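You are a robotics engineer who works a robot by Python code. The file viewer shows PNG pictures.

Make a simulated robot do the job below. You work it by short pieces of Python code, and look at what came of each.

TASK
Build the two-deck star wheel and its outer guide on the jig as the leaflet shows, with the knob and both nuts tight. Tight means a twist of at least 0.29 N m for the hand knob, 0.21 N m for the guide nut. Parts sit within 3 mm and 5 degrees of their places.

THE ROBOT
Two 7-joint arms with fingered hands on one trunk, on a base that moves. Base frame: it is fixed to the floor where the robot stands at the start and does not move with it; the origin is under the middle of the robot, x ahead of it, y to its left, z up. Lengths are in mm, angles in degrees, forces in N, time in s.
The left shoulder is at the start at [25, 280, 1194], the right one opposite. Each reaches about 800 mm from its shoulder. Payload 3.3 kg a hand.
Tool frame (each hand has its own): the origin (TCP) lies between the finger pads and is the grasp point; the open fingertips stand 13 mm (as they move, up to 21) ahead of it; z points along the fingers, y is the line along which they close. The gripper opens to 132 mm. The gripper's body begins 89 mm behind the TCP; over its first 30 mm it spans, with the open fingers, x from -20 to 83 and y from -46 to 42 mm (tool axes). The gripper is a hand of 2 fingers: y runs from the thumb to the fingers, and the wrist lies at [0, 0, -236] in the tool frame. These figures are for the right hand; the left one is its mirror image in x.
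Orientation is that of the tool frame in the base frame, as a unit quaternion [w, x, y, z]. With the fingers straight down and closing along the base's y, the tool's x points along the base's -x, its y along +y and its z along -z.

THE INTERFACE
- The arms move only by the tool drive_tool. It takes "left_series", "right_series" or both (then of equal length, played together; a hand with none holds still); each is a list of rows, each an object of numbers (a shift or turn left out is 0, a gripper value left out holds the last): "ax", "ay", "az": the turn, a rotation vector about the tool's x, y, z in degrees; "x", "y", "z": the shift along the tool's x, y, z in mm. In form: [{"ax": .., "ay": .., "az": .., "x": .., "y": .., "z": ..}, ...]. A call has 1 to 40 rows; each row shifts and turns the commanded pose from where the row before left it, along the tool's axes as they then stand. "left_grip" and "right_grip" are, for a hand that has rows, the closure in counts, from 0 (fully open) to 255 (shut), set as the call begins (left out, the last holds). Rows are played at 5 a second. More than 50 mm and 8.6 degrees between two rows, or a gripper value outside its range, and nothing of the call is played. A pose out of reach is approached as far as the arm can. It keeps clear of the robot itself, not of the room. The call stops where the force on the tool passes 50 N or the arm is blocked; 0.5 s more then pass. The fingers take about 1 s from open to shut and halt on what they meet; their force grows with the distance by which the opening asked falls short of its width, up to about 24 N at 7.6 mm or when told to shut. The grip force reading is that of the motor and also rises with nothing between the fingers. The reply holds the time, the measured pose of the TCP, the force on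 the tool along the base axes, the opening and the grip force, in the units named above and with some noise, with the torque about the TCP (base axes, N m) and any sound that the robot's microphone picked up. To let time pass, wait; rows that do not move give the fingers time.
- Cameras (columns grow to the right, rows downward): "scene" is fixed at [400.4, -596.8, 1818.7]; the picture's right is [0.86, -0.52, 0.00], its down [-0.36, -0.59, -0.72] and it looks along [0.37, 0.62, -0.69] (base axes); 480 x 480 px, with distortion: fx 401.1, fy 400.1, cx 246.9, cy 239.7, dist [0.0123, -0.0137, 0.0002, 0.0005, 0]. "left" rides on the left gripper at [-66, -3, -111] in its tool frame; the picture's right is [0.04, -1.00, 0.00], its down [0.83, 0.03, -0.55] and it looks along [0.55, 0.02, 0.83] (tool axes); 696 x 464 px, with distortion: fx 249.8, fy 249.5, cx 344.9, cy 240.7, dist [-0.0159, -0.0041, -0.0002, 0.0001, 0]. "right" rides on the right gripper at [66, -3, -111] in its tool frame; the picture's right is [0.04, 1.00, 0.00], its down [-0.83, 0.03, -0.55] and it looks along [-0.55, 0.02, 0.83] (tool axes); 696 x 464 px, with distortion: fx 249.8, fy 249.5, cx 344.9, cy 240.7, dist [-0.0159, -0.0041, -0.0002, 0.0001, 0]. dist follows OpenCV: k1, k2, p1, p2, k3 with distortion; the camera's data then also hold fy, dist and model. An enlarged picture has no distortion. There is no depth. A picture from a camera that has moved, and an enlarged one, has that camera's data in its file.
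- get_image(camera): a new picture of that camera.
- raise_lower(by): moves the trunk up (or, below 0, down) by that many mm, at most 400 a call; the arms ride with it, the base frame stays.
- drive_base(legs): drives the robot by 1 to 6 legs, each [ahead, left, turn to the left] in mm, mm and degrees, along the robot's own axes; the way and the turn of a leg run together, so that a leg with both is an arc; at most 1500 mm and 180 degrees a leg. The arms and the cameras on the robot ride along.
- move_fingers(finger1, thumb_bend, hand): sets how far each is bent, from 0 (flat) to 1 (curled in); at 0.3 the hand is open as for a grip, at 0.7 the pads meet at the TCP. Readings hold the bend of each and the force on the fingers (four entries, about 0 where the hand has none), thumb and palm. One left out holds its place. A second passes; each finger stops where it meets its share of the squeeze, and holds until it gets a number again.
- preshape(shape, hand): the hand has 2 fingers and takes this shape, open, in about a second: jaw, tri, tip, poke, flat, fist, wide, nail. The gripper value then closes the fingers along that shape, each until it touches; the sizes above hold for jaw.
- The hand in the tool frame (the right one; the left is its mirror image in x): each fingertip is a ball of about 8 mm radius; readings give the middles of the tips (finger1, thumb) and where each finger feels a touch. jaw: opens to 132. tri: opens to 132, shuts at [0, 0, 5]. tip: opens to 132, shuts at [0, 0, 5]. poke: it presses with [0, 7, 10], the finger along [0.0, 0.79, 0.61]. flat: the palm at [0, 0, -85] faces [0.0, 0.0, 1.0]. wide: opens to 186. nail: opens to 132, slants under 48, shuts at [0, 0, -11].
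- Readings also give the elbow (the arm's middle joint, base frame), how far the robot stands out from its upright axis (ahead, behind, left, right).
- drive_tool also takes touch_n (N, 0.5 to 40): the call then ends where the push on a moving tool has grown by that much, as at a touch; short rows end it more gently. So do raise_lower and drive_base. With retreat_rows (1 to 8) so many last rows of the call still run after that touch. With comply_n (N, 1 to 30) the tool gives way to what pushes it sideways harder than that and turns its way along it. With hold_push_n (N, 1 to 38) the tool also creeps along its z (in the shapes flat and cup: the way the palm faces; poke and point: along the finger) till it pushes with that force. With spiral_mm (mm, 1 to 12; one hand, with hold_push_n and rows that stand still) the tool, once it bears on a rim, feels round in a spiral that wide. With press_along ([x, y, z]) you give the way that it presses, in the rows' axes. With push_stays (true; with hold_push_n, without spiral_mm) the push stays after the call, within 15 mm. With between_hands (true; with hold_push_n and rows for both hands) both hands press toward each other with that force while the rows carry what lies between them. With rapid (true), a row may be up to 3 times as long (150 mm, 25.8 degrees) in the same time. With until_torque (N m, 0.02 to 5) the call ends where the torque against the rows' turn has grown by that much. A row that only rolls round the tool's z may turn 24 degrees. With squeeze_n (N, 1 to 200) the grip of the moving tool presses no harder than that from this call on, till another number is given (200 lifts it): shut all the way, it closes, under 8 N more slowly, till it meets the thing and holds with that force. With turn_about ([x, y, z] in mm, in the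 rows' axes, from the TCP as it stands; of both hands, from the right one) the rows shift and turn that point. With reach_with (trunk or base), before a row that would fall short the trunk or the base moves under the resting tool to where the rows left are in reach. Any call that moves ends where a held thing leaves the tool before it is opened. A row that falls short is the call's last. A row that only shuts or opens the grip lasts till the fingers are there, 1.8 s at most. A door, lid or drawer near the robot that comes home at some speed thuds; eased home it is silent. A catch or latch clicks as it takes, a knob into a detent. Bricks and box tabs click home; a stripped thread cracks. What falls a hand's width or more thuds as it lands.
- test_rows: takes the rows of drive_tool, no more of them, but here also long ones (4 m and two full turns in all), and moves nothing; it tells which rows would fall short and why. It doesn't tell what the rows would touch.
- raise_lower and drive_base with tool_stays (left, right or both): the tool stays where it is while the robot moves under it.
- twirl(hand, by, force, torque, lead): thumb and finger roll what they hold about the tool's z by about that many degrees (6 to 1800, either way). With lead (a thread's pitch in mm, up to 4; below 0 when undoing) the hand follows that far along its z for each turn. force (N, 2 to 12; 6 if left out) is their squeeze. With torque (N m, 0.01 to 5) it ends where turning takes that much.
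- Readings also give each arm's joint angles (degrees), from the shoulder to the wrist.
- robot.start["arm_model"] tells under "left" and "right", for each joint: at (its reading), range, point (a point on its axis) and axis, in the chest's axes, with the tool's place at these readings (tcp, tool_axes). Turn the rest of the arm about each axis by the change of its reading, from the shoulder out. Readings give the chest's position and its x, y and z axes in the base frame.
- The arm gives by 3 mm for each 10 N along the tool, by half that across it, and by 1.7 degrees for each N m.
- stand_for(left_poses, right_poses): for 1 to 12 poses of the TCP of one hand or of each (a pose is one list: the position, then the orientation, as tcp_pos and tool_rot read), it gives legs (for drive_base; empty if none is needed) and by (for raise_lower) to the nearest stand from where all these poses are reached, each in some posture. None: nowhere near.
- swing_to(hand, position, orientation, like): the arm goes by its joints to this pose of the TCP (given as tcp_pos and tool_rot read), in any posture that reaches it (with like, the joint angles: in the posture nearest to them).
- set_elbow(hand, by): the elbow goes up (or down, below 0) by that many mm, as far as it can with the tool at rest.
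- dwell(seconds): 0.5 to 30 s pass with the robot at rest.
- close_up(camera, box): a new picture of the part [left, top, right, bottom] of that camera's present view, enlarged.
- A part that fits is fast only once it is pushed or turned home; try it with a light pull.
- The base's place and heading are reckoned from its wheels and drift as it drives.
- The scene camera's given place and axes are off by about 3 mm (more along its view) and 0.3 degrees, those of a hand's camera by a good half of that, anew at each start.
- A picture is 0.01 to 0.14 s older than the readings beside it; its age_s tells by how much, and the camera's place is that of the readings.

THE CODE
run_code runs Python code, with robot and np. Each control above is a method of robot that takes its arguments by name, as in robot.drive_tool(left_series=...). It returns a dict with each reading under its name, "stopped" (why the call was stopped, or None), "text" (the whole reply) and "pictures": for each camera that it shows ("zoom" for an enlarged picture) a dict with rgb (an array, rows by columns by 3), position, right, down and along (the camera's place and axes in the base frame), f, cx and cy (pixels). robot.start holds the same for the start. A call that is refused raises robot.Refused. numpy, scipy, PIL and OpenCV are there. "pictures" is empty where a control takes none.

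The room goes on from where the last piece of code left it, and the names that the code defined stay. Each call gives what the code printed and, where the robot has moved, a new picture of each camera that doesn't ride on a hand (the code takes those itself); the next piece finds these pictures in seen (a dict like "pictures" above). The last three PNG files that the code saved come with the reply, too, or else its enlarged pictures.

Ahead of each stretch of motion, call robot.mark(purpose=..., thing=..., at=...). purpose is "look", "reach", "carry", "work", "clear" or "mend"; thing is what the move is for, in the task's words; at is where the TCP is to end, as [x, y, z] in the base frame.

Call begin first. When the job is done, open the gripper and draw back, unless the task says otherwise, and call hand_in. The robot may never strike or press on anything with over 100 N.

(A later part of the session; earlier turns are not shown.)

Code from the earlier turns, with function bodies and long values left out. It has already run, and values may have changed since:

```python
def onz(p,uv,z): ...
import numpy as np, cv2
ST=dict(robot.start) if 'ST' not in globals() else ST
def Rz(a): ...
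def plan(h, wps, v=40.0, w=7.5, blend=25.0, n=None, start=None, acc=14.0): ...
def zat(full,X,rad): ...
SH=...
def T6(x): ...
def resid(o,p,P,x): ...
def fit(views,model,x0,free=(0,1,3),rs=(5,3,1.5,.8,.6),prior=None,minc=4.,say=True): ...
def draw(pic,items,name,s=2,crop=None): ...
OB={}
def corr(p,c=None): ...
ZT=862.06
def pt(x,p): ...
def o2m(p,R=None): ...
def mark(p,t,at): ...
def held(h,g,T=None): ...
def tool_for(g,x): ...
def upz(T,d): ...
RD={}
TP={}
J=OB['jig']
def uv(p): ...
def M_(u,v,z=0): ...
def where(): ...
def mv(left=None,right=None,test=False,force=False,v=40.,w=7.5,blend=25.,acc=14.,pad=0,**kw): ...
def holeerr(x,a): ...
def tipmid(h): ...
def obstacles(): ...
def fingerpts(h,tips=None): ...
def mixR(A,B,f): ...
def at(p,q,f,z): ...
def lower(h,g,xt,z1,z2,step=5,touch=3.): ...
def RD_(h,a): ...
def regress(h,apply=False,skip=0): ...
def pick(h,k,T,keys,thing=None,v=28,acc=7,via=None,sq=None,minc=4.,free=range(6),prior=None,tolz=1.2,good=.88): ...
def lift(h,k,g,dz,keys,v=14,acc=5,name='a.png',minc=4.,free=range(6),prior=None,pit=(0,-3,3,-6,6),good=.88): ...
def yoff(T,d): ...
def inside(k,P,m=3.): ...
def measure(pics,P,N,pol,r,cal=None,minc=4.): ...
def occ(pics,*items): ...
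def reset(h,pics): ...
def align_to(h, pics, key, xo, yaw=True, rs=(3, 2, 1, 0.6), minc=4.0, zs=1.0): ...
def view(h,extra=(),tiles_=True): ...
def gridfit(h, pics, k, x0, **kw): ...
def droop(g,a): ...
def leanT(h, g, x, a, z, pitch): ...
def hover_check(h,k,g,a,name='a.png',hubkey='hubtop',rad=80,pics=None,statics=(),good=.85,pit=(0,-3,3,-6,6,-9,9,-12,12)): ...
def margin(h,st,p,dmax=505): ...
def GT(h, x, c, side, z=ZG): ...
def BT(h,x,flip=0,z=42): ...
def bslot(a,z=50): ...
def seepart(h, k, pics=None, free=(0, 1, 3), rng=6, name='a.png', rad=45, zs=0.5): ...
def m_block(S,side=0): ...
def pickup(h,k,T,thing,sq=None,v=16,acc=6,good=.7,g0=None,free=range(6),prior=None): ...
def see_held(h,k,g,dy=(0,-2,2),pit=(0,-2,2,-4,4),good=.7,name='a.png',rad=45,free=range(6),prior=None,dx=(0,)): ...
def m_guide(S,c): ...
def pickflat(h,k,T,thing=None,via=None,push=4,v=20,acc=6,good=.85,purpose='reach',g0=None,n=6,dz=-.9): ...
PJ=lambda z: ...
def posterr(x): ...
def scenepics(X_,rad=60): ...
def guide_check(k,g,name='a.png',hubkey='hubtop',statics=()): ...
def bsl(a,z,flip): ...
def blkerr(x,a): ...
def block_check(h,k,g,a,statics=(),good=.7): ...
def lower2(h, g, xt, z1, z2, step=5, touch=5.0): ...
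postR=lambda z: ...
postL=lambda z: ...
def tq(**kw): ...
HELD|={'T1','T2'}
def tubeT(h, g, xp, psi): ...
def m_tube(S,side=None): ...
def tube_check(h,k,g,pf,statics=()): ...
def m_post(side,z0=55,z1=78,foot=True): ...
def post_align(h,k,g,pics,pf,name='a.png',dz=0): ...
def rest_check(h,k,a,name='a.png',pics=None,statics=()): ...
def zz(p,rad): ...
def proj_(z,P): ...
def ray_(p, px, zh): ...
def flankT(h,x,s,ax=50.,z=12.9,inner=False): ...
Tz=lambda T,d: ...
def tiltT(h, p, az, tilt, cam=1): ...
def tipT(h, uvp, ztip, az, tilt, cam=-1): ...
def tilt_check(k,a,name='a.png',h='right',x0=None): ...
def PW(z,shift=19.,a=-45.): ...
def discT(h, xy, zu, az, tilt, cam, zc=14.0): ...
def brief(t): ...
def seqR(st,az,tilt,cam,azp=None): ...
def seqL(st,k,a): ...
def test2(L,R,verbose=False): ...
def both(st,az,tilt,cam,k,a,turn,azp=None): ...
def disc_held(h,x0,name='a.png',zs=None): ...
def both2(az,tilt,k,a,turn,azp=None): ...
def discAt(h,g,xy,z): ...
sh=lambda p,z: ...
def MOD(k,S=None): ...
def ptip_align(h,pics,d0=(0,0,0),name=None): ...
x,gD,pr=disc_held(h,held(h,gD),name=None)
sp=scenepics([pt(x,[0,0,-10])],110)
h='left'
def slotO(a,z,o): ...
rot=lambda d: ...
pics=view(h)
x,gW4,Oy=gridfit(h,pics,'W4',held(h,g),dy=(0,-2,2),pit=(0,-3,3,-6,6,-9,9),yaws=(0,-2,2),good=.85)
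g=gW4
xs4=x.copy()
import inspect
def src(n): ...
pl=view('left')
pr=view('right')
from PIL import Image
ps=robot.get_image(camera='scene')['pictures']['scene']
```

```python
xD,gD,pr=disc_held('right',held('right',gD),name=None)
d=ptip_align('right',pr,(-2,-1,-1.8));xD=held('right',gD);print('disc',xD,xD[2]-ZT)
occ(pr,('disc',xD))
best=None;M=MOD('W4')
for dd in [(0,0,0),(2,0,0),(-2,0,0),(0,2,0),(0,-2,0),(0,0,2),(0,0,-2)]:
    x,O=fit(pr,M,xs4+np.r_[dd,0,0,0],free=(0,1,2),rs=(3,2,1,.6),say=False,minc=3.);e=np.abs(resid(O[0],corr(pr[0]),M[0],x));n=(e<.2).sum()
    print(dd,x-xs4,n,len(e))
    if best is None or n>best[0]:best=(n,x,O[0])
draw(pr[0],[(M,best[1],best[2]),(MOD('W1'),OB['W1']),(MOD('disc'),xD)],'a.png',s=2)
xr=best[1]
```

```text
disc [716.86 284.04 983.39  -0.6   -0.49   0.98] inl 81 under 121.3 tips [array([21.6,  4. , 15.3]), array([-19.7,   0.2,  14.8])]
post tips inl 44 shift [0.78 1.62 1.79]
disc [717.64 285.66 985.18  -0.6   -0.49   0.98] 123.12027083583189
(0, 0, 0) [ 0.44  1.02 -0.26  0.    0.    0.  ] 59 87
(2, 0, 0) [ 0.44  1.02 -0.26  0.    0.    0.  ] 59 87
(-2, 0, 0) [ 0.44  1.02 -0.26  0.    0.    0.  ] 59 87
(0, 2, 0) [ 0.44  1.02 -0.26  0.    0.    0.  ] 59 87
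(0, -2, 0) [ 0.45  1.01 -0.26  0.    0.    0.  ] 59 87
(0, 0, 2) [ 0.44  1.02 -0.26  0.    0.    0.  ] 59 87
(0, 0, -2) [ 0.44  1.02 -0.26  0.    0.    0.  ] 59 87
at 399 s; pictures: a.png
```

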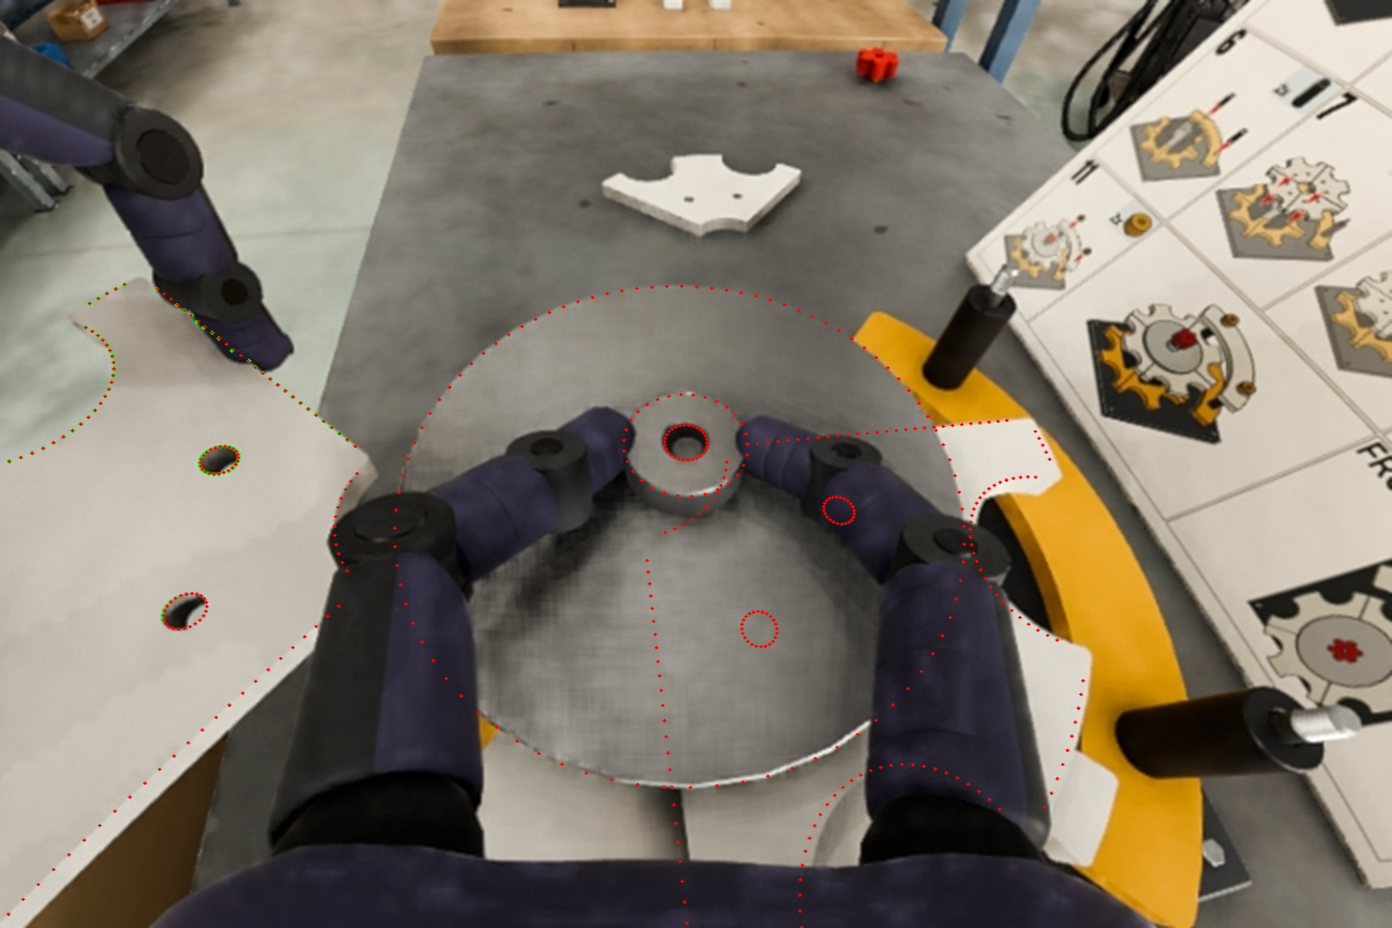

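```python
print(held('left',g)-xs4)
TP['left']=(TP['left'][0]+(xr-held('left',g))[:3],TP['left'][1])
print('now',held('left',g))
print('droop -2',held('left',droop(g,-2)))
ga=droop(g,-.7);gb=droop(g,-2.)
L=[tool_for(ga,slotO(180,114.5,61)),tool_for(gb,slotO(180,114,40)),tool_for(gb,slotO(180,113.5,0))]
xD=held('right',gD)
Rr=[upz(TP['right'],5.5)]
print(tq(left=L,right=Rr,v=16,acc=6,blend=10))
P=plan('left',L,16,7.5,10,acc=6,start=TP['left'])
cor=np.array([[19.7,19.7,0],[19.7,-19.7,0],[58.3,21.2,0],[58.3,-21.2,0]])
for i,T in enumerate(P):
    x=held('left',droop(g,-.3*(i+1)),T);Q=np.array([pt(x,c) for c in cor]);print(i,np.round(np.linalg.norm(Q[:,:2]-OB['hub'][:2],axis=1),1),np.round(Q[:,2]-ZT,1),x[3:].round(1))
print('lean',np.degrees(np.arccos(-L[-1][1][2,2])))
for t in ST['left_fingertips']:
    q=L[-1][0]+L[-1][1]@np.array(t);print('tip',uv(q),np.linalg.norm(q[:2]-OB['hub'][:2]),q[2]-ZT)
F=fingerpts('left');X=F[:,:3]@L[-1][1].T+L[-1][0];rr=np.linalg.norm(X[:,:2]-OB['hub'][:2],axis=1)
zz_=X[:,2]-ZT;dd=np.hypot(np.maximum(rr-75.8,0),np.maximum(np.maximum(128.6-zz_,zz_-134),0))-F[:,3];print('finger to disc',dd.min(),F[dd.argmin()])
```

```text
[ 0. -0.  0.  0. -0.  0.]
now [ 646.93  271.35  963.73 -161.56  -10.3    -5.89]
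droop -2 [ 646.04  271.5   961.07 -161.38  -12.03   -6.9 ]
(True, '9 rows; every row is in reach')
0 [ 91.8  94.5 129.8 131.7] [103.9 107.6 110.2 114.2] [-161.8   -9.6   -5.4]
1 [ 89.   90.9 127.1 128.5] [106.8 109.4 111.3 114.1] [-162.6   -6.9   -3.8]
2 [ 84.5  85.1 122.7 123.1] [111.9 112.8 113.4 114.3] [-163.8   -2.2   -1.2]
3 [ 73.7  73.7 111.6 111.6] [114.4 114.4 114.3 114.3] [-164.2    0.1    0. ]
4 [59.8 59.8 97.4 97.4] [114.6 114.4 114.3 114.1] [-164.2    0.4    0.2]
5 [46.3 46.3 83.3 83.3] [114.  114.  113.9 113.8] [-164.2    0.2    0.1]
6 [35.6 35.6 71.4 71.4] [113.5 113.5 113.6 113.6] [-164.2   -0.1   -0. ]
7 [29.7 29.7 64.4 64.4] [113.  113.2 113.3 113.4] [-164.2   -0.3   -0.2]
8 [27.9 28.  62.1 62.1] [112.6 112.8 113.  113.3] [-164.2   -0.6   -0.3]
lean 13.654388077304647
tip [-104.27  -26.48] 107.69698017968075 121.72257028722709
tip [-56.88  62.02] 84.4079924732615 119.92939404420281
finger to disc 2.2597872613481584 [  0.   -53.57  -0.75   8.5 ]
at 399 s; pictures: scene
```

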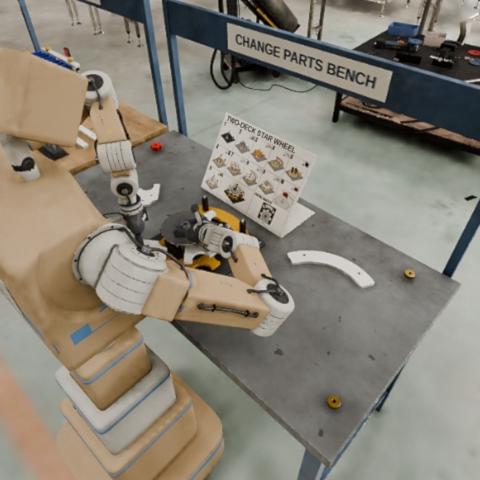

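```python
mark('carry','white segment',L[-1][0])
r=mv(left=L,right=Rr,v=16,acc=6,blend=10)
def both_check(k,g,a,statics=()):
    global gD,xD
    xD,gD,pr=disc_held('right',held('right',gD),name=None)
    ptip_align('right',pr,(-1,-1.5,-1.8));xD=held('right',gD);print('disc under %.1f'%(xD[2]-ZT),xD)
    pl=view('left');reset('left',pl);occ(pl,('disc',xD))
    x,g,Oy=gridfit('left',pl,k,held('left',g),dy=(0,-2,2),pit=(0,-2,2,-4,4),good=.8)
    holeerr(x,a)
    return x,g,pl,pr,Oy
x,g,pl,pr,Oy=both_check('W4',gb,180)
draw(pl[0],[(MOD('W4'),x,Oy),(MOD('W2'),OB['W2']),(MOD('disc'),xD),(MOD('Y4'),OB['Y4'])],'a.png',s=2)
draw(pr[0],[(MOD('W4'),x),(MOD('disc'),xD)],'b.png',s=2)
```

```text
9 rows t 401.3 stopped: stopped in row 9 (right hand): the held thing left the tool; the commanded pose is now the measured one
left [615.39 271.85 990.9 ] psi 165.1 F [-0.6, 0.0, 0.2] T [0.0, -0.02, -0.02] w 24.5 gf 24.4 tips [[-0.1, -1.0, -6.3], [-0.2, -12.2, -0.8]] ff [0.1, 0.0] q [103, 4, -109, 127, -66, -14, 89]
right [ 717.67  281.43 1008.8 ] psi 96.7 F [0.1, -0.7, 3.5] T [0.0, -0.04, -0.03] w 0.4 gf 0.0 tips [[0.7, 7.0, 5.3], [0.1, -7.9, 5.0]] ff [4.0, 0.1] q [49, 30, -73, 102, -28, -6, 143]
  > right_touch: [[-4.9, 6.7, 11.3], -]
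  > left joints allow a turn about the tool's z of: [260.0, -80.0]
  > right joints allow a turn about the tool's z of: [40.0, -340.0]
  > stops so far: 1, the hardest at 53 N
  > stopped in row 9 (right hand): the held thing left the tool; the commanded pose is now the measured one
disc [718.63 284.54 989.35  -0.63  -3.47   5.74] inl 20 under 127.3 tips [array([ 6.4,  4. , 17.3]), array([-8.4,  2.1, 17.7])]
post tips inl 30 shift [2.86 3.55 1.9 ]
disc under 129.2 [721.49 288.09 991.26  -0.63  -3.47   5.74]
fit [ 694.1   277.01  981.83 -164.05   -0.5    -1.13] inl 49/67 start (2, 0, 0, -2) above bench 119.77 origin in tool [ 70.56 -25.81  25.83]
holes (radial, across, height): [ 25.71   2.3  119.87] [ 25.81   2.3  120.7 ] pitch -0.5 roll -1.1
at 403 s; pictures: scene, a.png, b.png
```

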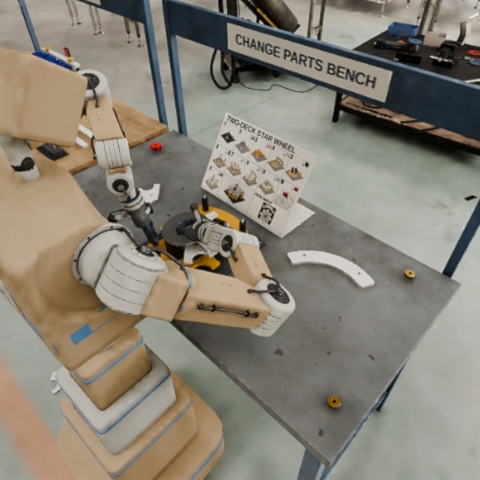

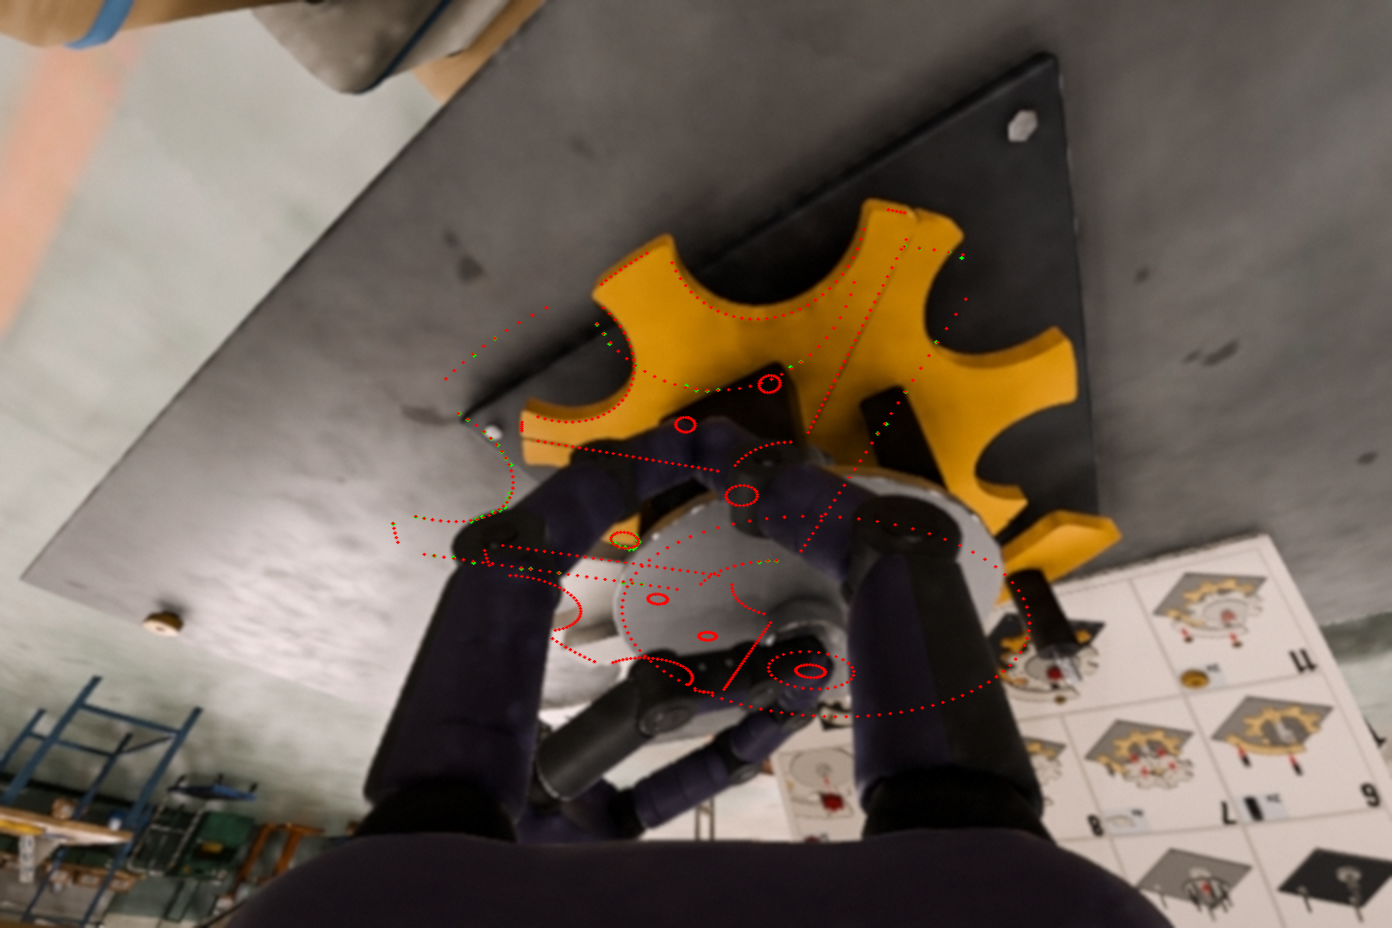

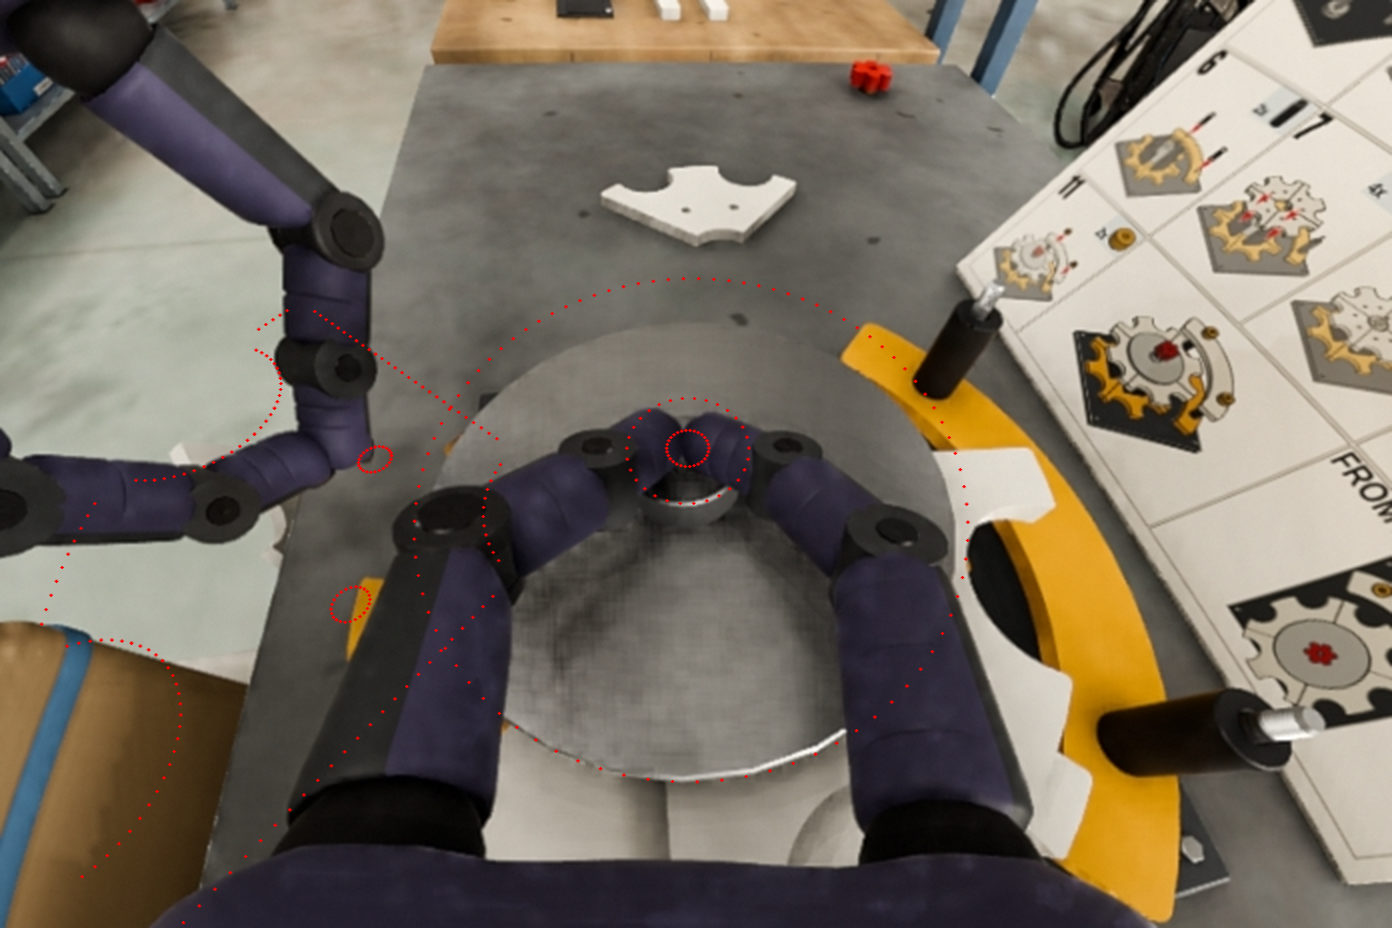

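```python
print(r['text'])
HELD.clear()
z1=robot.close_up(camera='scene',box=[15,340,115,440])['pictures']['zoom'];Image.fromarray(z1['rgb']).resize((900,900)).save('a.png')
z2=robot.close_up(camera='right',box=[40,190,190,340])['pictures']['zoom'];Image.fromarray(z2['rgb']).resize((900,900)).save('b.png')
z3=robot.close_up(camera='scene',box=[130,175,260,305])['pictures']['zoom'];Image.fromarray(z3['rgb']).resize((900,900)).save('c.png')
```

```text
t: 401.3
left_tcp_pos: [617.3, 274.7, 990.9]
left_tool_rot: [0.031, 0.985, -0.122, 0.114]
left_force: [-0.6, 0.0, 0.2]
left_torque: [0.0, -0.02, -0.02]
left_gripper_width: 24.5
left_grip_force: 24.4
left_shape: jaw
left_bend: [0.76, 0.63]
left_finger forces: [0.1, 0.1, 0.0, 0.0, 0.0, 0.1]
left_fingertips: [[-0.1, -1.0, -6.3], [-0.2, -12.2, -0.8]]
left_joint angles: [103.0, 3.8, -109.4, 126.9, -65.6, -14.2, 88.8]
left_elbow: [578.2, 481.0, 1367.9]
right_tcp_pos: [719.4, 286.1, 1008.8]
right_tool_rot: [-0.398, 0.56, 0.629, 0.364]
right_force: [0.1, -0.7, 3.5]
right_torque: [0.0, -0.04, -0.03]
right_gripper_width: 0.4
right_grip_force: 0.0
right_shape: jaw
right_bend: [0.7, 0.7]
right_finger forces: [4.0, 0.0, 0.0, 0.0, 0.1, 0.0]
right_fingertips: [[0.7, 7.0, 5.3], [0.1, -7.9, 5.0]]
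right_touch: [[-4.9, 6.7, 11.3], -]
right_joint angles: [48.9, 30.3, -72.6, 102.3, -28.4, -5.8, 142.6]
right_elbow: [705.4, -186.3, 1142.4]
left joints allow a turn about the tool's z of: [260.0, -80.0]
right joints allow a turn about the tool's z of: [40.0, -340.0]
trunk travel left (down, up): [-594.0, 167.0]
robot x, y, heading: [367.1, 129.8, 17.8]
stands out: [428.0, 300.0, 345.0, 471.0]
chest position: [371.8, 132.2, 1312.7]
chest axes: [[0.9534, 0.3016, -0.0089], [-0.3016, 0.9534, 0.0006], [0.0087, 0.0021, 1.0]]
stops so far: 1, the hardest at 53 N
stopped in row 9 (right hand): the held thing left the tool; the commanded pose is now the measured one
at 403 s; pictures: a.png, b.png, c.png
```

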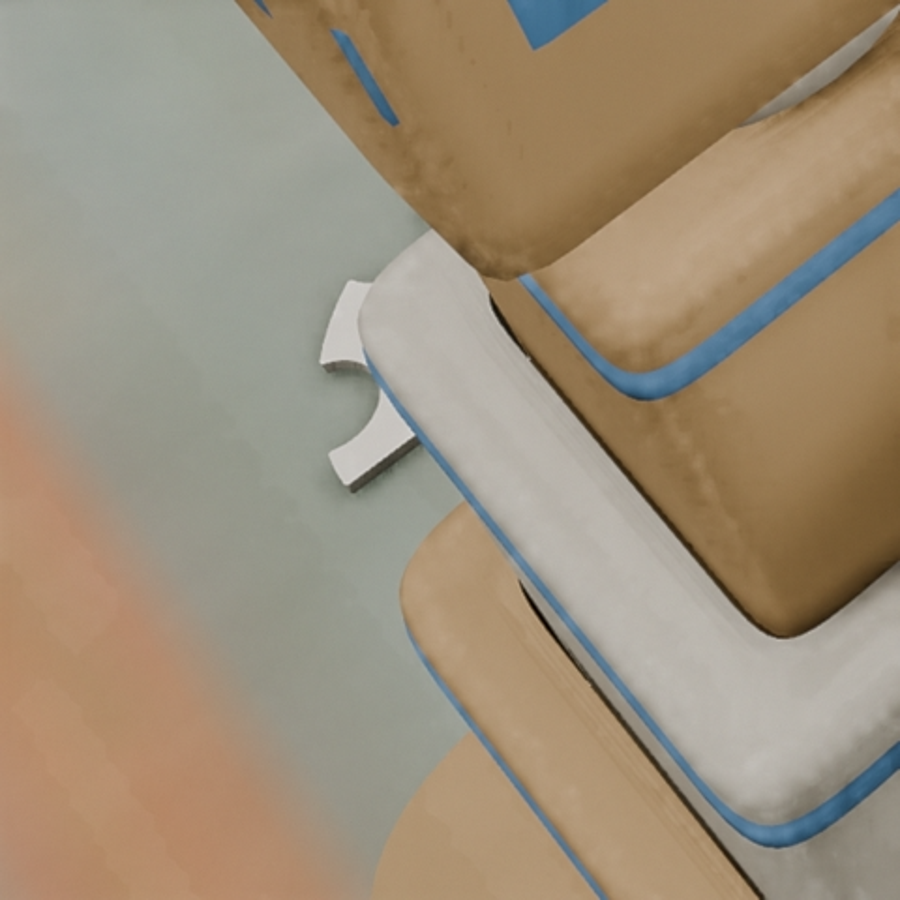

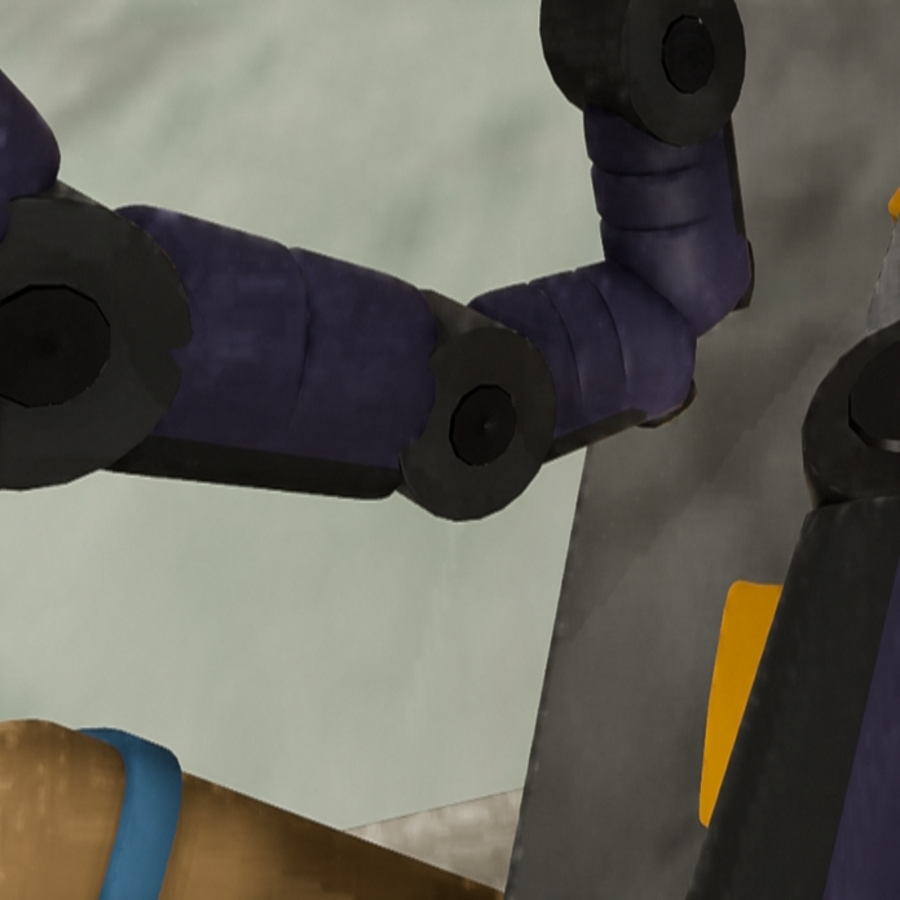

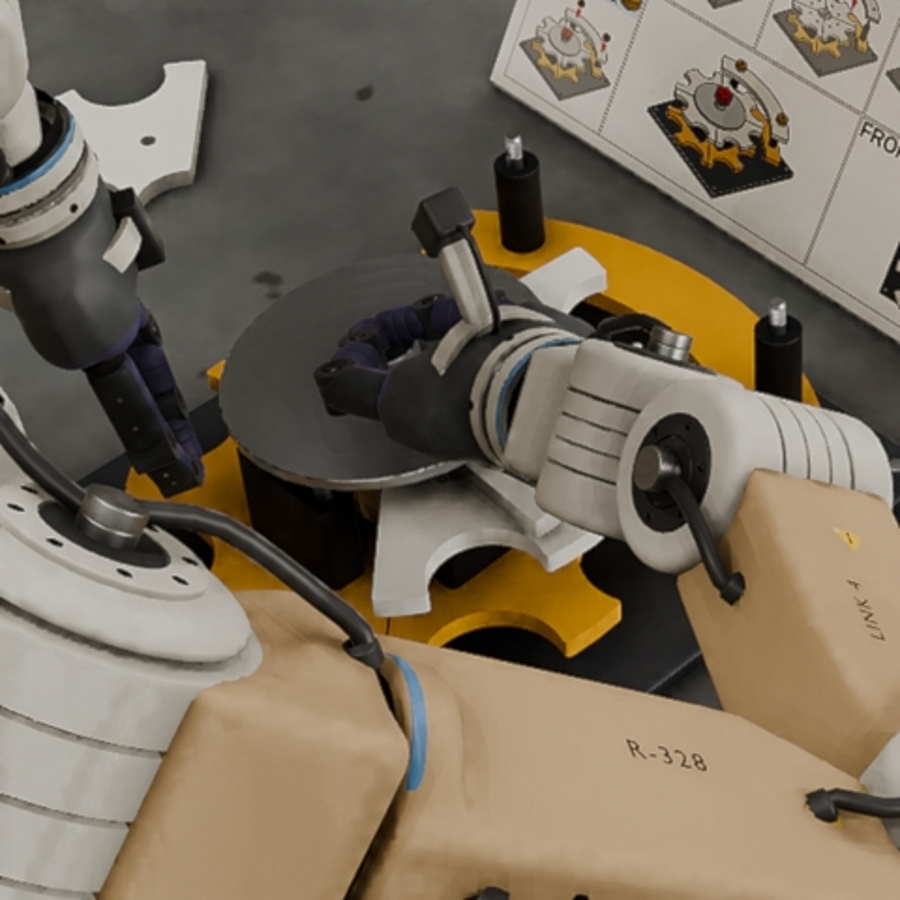

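```python
print('left vs target',RD['left'][0]-L[-1][0],'uv',uv(RD['left'][0]),uv(L[-1][0]))
pr=view('right');reset('right',pr);d=ptip_align('right',pr,(-1,-1.5,-1.8))
occ(pr);M=MOD('disc');best=None
for z in(119,121,123):
  for a,b in[(0,0),(2,2),(-2,2),(2,-2),(-2,-2)]:
    x,O=fit(pr,M,np.array([718,286.1,ZT+z,0,a,b]),free=(0,1,2,4,5),rs=(3,2,1,.6),say=False,prior={0:.4,1:.4});n=(np.abs(resid(O[0],corr(pr[0]),M[0],x))<.2).sum()
    if best is None or n>best[0]:best=(n,x,O[0])
n,xD,O=best;print('disc',xD,n,xD[2]-ZT);nn=T6(xD)[0][:,2];print('normal uv',Rz(-J[3])@nn,np.degrees(np.arccos(nn[2])))
draw(pr[0],[(M,xD,O),(MOD('W1'),OB['W1']),(MOD('W2'),OB['W2'])],'a.png',s=2)
z1=robot.close_up(camera='scene',box=[15,340,115,440])['pictures']['zoom']
print(z1['rgb'].shape)
k_=z1['rgb'].shape[0]/900
for nm,px in [('toothL',(321,361)),('toothR',(352,281)),('half pocket',(329,453)),('half edge',(351,484))]:
    P_=onz(z1,np.array(px)*k_,10.);print(nm,P_,'uv',uv(o2m(P_)) )
print(where(),ST['robot x, y, heading'],robot.start['chest position'],robot.start['trunk travel left (down, up)'])
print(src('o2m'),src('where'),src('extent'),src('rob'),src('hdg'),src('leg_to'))
```

```text
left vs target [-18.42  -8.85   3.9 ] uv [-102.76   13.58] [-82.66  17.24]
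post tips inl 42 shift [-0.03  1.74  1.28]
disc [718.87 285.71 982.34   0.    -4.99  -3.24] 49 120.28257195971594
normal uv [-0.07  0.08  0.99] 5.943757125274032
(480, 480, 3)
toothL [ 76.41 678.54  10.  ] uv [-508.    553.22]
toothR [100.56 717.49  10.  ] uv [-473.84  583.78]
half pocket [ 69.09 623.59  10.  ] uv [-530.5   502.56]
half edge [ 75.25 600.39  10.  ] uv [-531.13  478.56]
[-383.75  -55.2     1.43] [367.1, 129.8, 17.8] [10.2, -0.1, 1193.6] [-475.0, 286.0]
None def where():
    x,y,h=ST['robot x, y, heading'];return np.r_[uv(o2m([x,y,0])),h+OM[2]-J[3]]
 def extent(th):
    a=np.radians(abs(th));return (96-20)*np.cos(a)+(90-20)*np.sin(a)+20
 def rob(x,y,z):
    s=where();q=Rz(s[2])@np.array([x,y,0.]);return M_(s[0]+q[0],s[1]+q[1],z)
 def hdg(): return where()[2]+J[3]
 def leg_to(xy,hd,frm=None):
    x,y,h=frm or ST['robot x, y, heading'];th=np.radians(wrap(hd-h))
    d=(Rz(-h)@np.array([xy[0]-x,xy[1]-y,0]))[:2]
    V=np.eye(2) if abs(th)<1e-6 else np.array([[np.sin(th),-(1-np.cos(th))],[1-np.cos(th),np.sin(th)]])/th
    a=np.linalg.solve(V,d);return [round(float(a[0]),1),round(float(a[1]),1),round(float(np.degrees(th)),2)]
at 403 s; pictures: a.png
```

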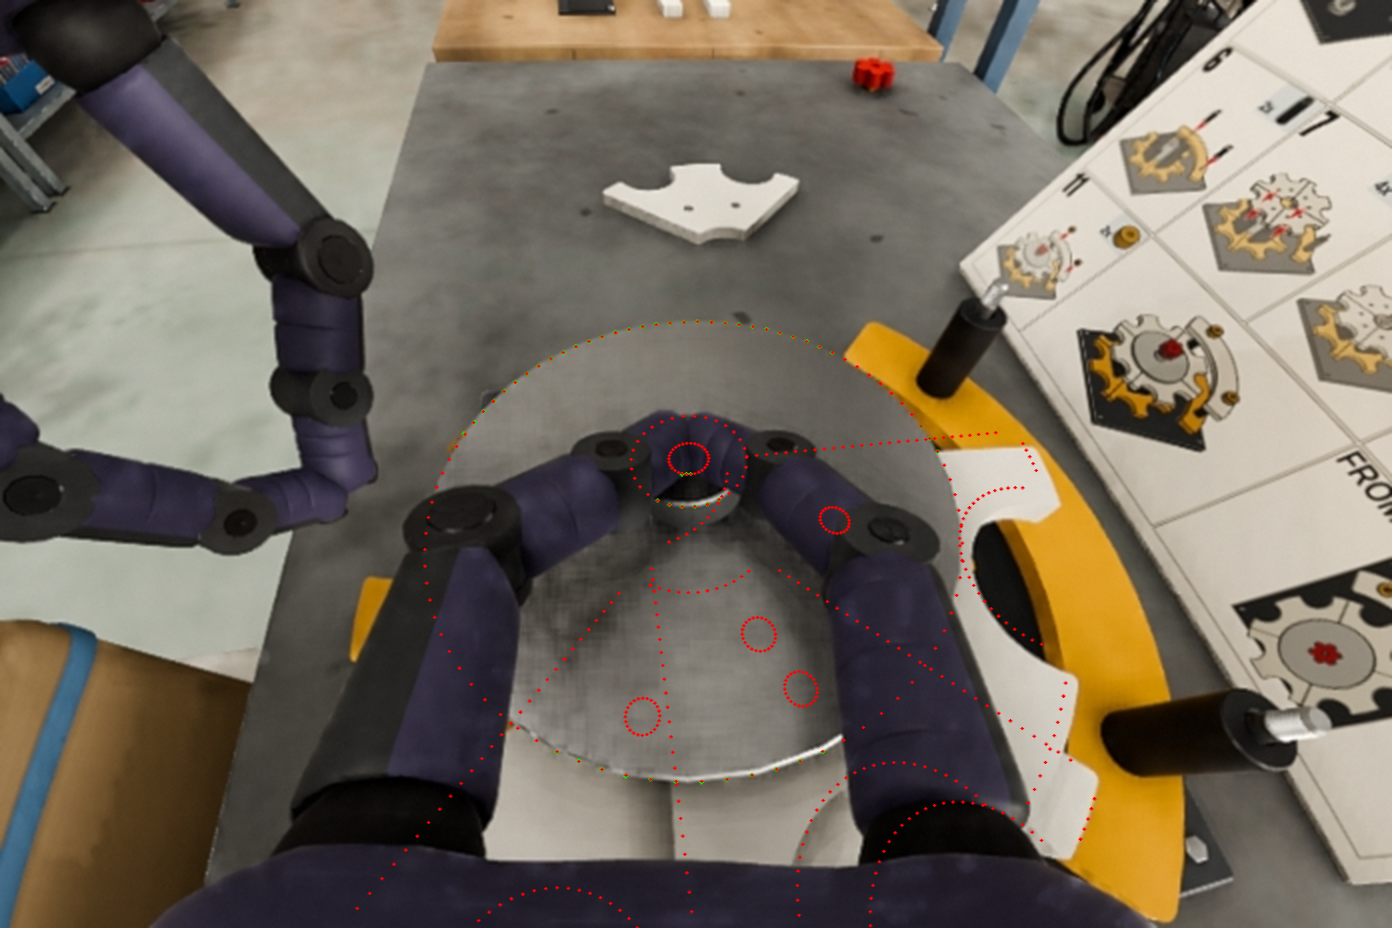

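```python
import linecache
ks=[k for k in linecache.cache if k.startswith('code')];print(len(ks),ks[:3],ks[-3:])
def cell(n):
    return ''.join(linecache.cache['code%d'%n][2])
import re
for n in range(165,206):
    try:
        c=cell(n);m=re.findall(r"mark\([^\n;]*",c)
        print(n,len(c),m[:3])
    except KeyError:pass
```

```text
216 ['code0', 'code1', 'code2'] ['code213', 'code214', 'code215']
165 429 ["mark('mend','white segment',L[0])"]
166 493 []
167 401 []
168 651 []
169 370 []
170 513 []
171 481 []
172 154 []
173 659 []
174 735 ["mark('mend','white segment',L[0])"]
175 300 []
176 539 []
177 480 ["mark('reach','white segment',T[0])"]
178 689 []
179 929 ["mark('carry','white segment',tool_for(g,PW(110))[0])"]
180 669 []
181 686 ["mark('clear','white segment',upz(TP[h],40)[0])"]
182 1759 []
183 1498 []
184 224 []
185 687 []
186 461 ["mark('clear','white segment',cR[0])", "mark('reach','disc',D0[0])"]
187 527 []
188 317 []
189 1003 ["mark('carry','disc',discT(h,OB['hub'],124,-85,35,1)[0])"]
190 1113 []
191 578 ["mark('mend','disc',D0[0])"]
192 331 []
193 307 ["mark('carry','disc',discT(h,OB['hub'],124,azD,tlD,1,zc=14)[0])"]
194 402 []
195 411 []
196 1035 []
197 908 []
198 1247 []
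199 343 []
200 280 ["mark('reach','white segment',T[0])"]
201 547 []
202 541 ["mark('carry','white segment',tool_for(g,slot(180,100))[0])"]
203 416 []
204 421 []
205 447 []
at 403 s; pictures: none, as the robot has not moved
```

```python
OB['disc']=xD.copy();occ(pr,('disc',xD))
best=None;M=MOD('W1')
for du in(-4,0,4,8):
  for dv in(0,-4,-8):
    for dy in(0,-3,3):
        x0=OB['W1'].copy();x0[:3]+=Rz(J[3])@np.array([du,dv,0.]);x0[3]+=dy
        x,O=fit(pr,M,x0,free=(0,1,3),rs=(2.5,1.5,.8,.6),say=False,minc=3.);n=(np.abs(resid(O[0],corr(pr[0]),M[0],x))<.25).sum()
        if best is None or n>best[0]:best=(n,x,O[0])
n,x1,O=best;print(n,uv(x1[:3]),x1[3]-J[3],'was',uv(OB['W1'][:3]),OB['W1'][3]-J[3])
x2,O2=fit(pr,M,x1,free=range(6),rs=(1.5,.8,.6),minc=3.);print(uv(x2[:3]),x2[2]-ZT,x2[3:])
draw(pr[0],[(M,x1,O),(MOD('W2'),OB['W2'])],'a.png',s=2)
sp=scenepics([M_(10,-50,110)],130);draw(sp[0],[(M,x1),(MOD('W2'),OB['W2']),(MOD('disc'),xD),(MOD('Y3'),OB['Y3'])],'b.png',s=2.4)
pl=view('left');reset('left',pl);occ(pl);draw(pl[0],[(M,x1),(MOD('W2'),OB['W2']),(MOD('disc'),xD),(MOD('Y4'),OB['Y4']),(MOD('Y1'),OB['Y1'])],'c.png',s=2)
```

```text
44 [ 68.06 -36.88] 17.65472915505118 was [-13.88  11.75] -45.84115970707642
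fit [791.19 267.66 975.9   32.38   1.44  -0.3 ] n 83/196 inl 51 med 0.169
[ 65.58 -37.27] 113.84061309920344 [32.38  1.44 -0.3 ]
at 403 s; pictures: a.png, b.png, c.png
```

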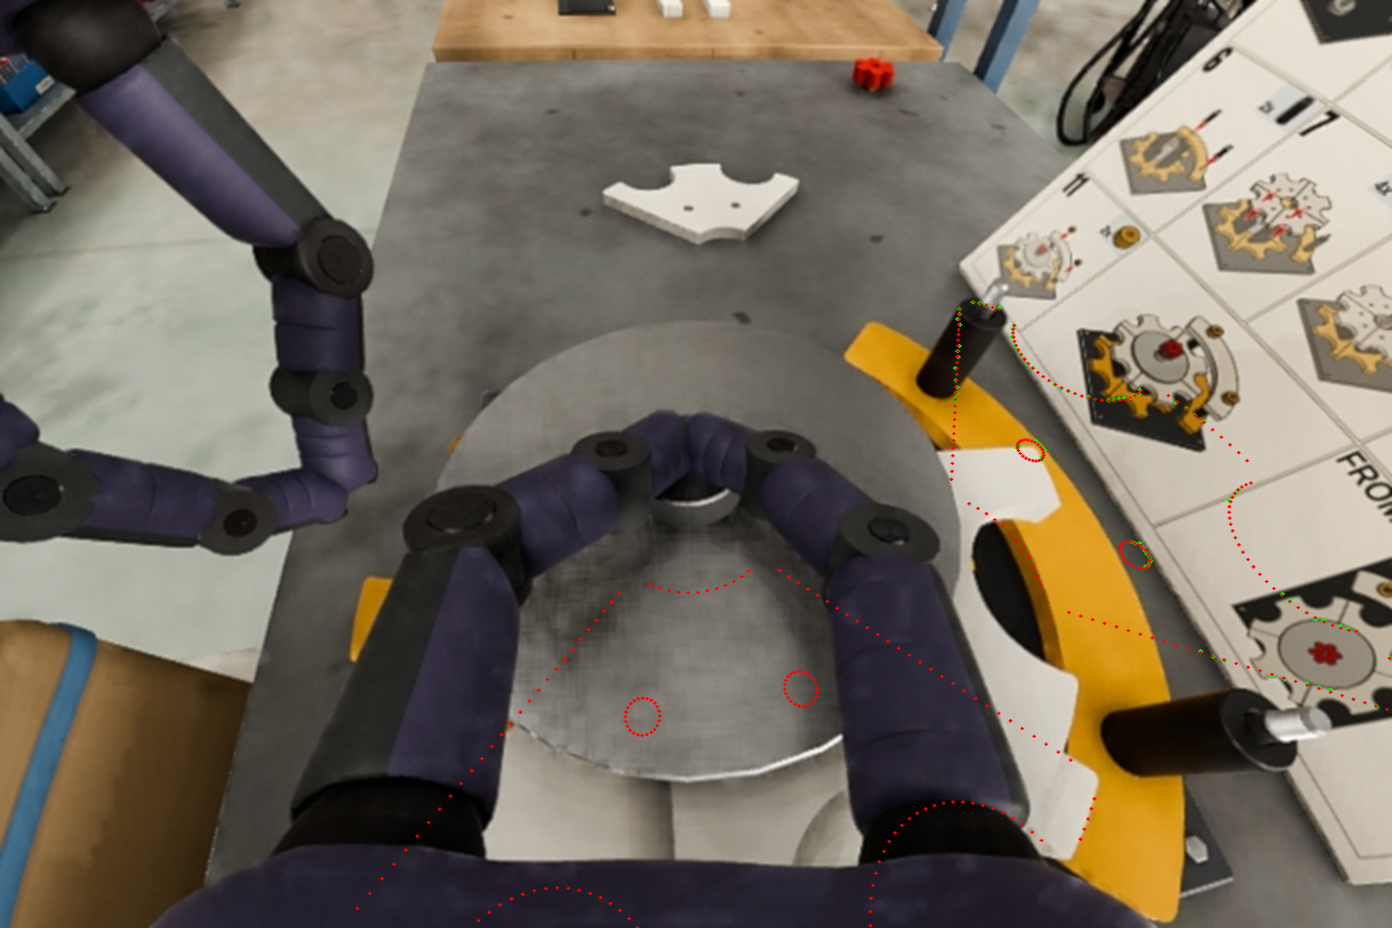

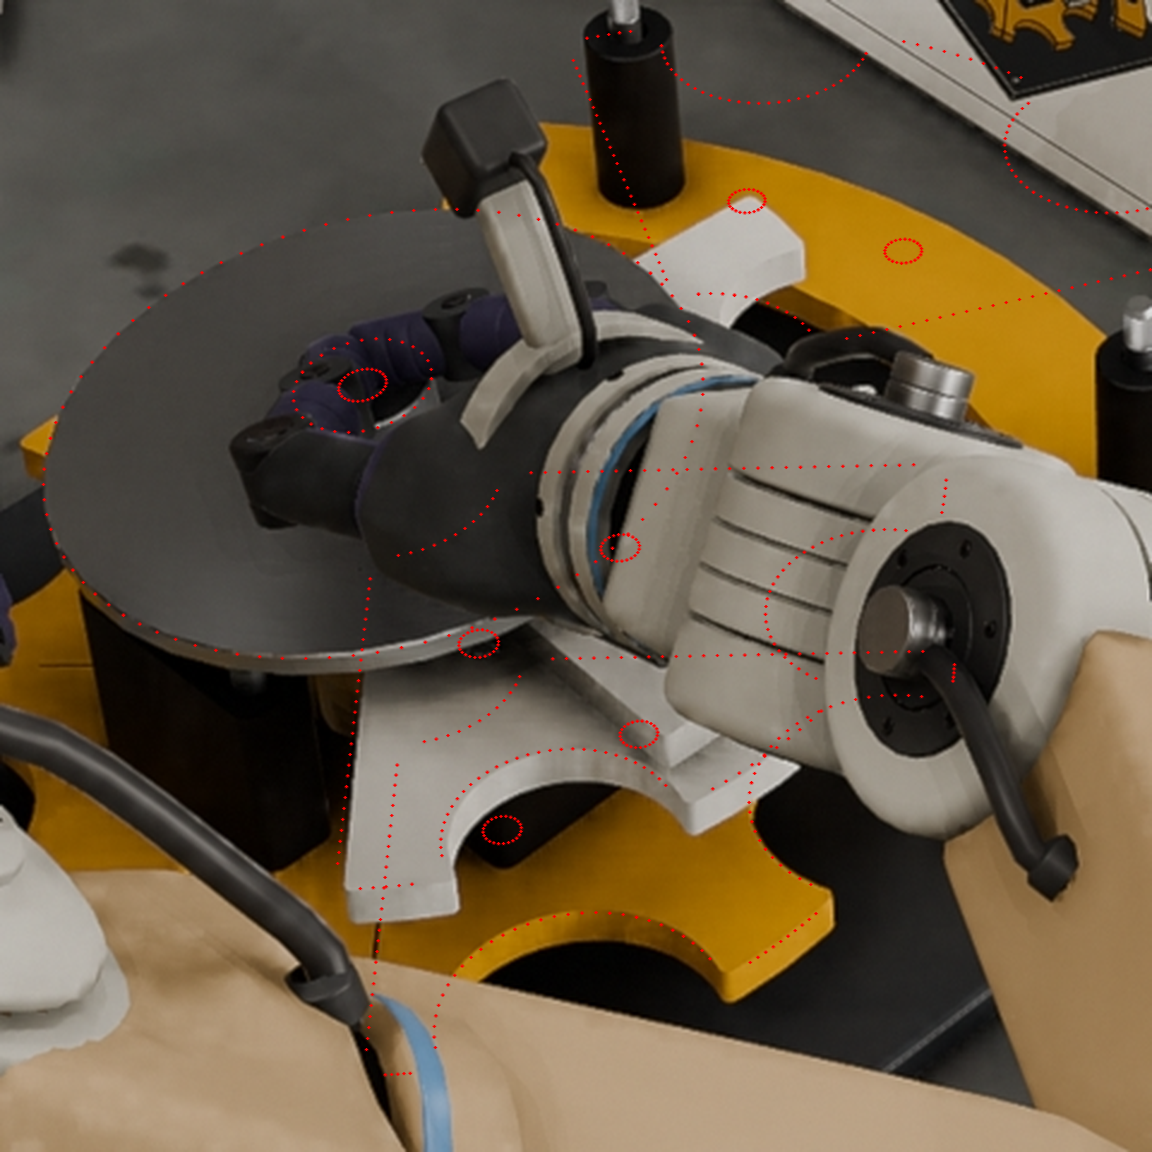

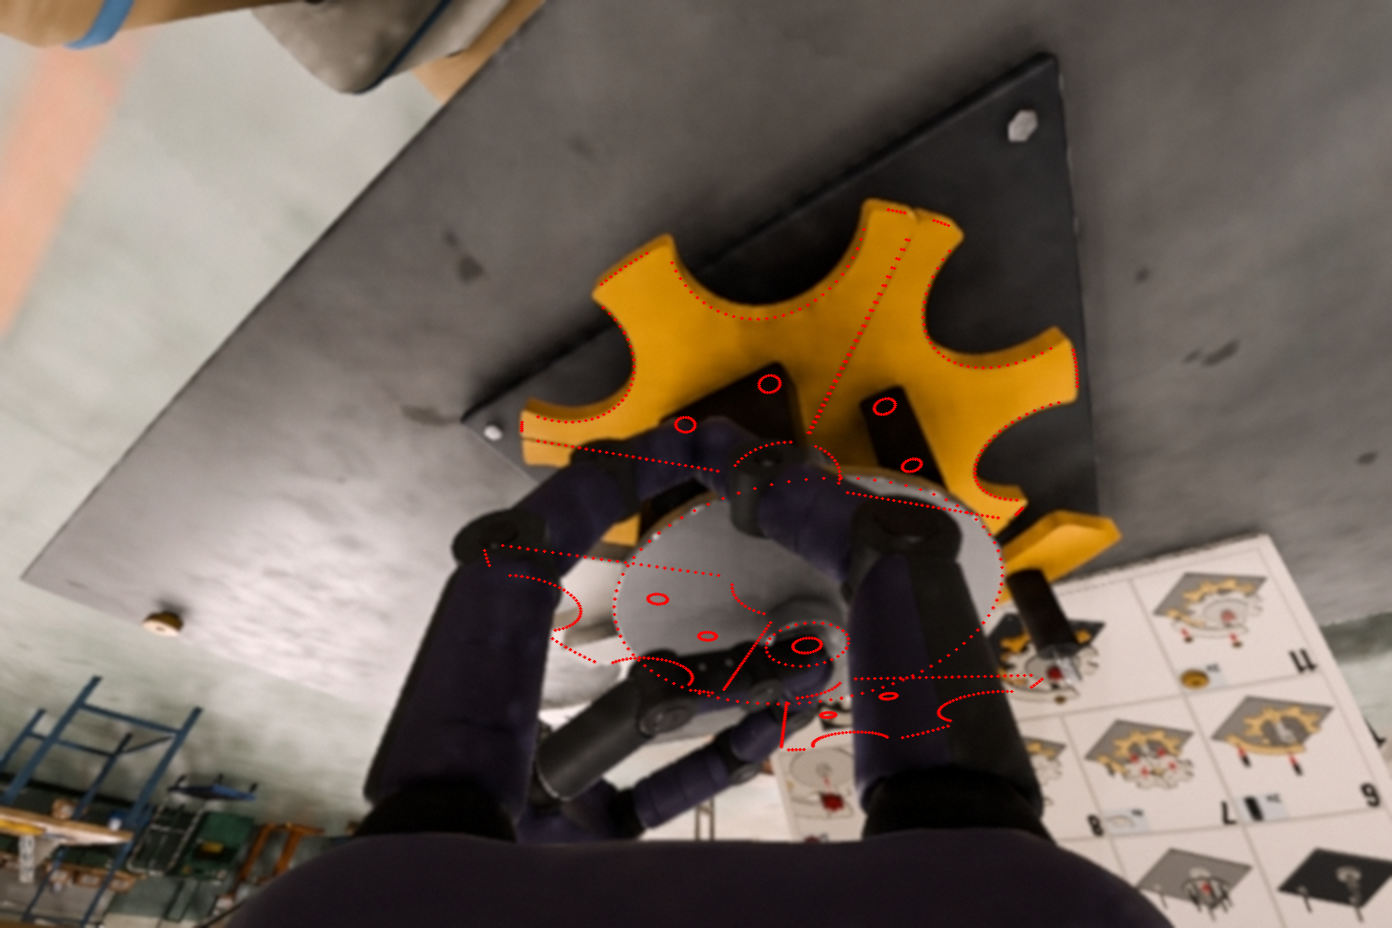

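```python
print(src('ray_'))
pts=[(1033,447),(1059,503),(1077,678),(669,782),(675,860),(940,448)]
Q=np.array([uv(ray_(pr[0],(a/2,b/2),120)) for a,b in pts]);print(Q.round(1))
P=MOD('W1')[0];print([ (np.round(p[:2],1)) for p in P[np.argsort(-np.linalg.norm(P[:,:2],axis=1))[:3]]])
# model corners
def circ_int(c,r,R):
    d=np.linalg.norm(c);a=np.arccos((R*R+d*d-r*r)/(2*R*d));b=np.arctan2(c[1],c[0]);return [R*np.array([np.cos(b+s*a),np.sin(b+s*a)]) for s in(1,-1)]
c1,c2=circ_int(np.array([115.5,47.84]),SH['pW'],130);Pm_=np.array([[91.9+.3,91.9-.3],c1,c2]);print(Pm_)
from scipy.optimize import least_squares
def res_(x):
    R=Rz(x[2])[:2,:2];e=((Pm_@R.T+x[:2])-Q[:3]).ravel();l=(Q[3:]-x[:2])@R
    return np.r_[e,(l[:2,0]+l[:2,1]-.66)/1.414,(l[2,0]-l[2,1]-.66)/1.414]
s_=least_squares(res_,[-13,10,-46]);print(s_.x,s_.fun.round(1))
x0=np.r_[M_(*s_.x[:2],110),s_.x[2]+J[3],0,0]
x1,O=fit(pr,M,x0,free=(0,1,3),rs=(1.,.8,.6),minc=3.,prior={0:1,1:1,3:.5});print(uv(x1[:3]),x1[3]-J[3])
draw(pr[0],[(M,x1,O[0])],'a.png',s=2);draw(sp[0],[(M,x1)],'b.png',s=2.)
print('COM',uv(pt(x1,[74.75,0,0])),'was',uv(pt(OB['W1'],[74.75,0,0])))
```

```text
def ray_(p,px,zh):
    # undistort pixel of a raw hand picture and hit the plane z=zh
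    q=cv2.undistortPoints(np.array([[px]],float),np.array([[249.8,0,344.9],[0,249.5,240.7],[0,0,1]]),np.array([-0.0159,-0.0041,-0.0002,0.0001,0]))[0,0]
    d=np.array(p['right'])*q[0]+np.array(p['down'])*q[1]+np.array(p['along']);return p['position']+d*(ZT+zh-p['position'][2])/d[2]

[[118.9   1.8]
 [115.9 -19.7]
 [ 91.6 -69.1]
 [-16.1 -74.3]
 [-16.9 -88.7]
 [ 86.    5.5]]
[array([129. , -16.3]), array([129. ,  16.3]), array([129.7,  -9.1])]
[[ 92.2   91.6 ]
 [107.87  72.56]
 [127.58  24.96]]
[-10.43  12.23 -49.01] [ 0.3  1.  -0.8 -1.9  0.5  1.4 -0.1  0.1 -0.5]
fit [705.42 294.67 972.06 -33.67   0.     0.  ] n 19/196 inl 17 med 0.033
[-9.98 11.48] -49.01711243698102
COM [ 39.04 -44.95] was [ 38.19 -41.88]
at 403 s; pictures: a.png, b.png
```

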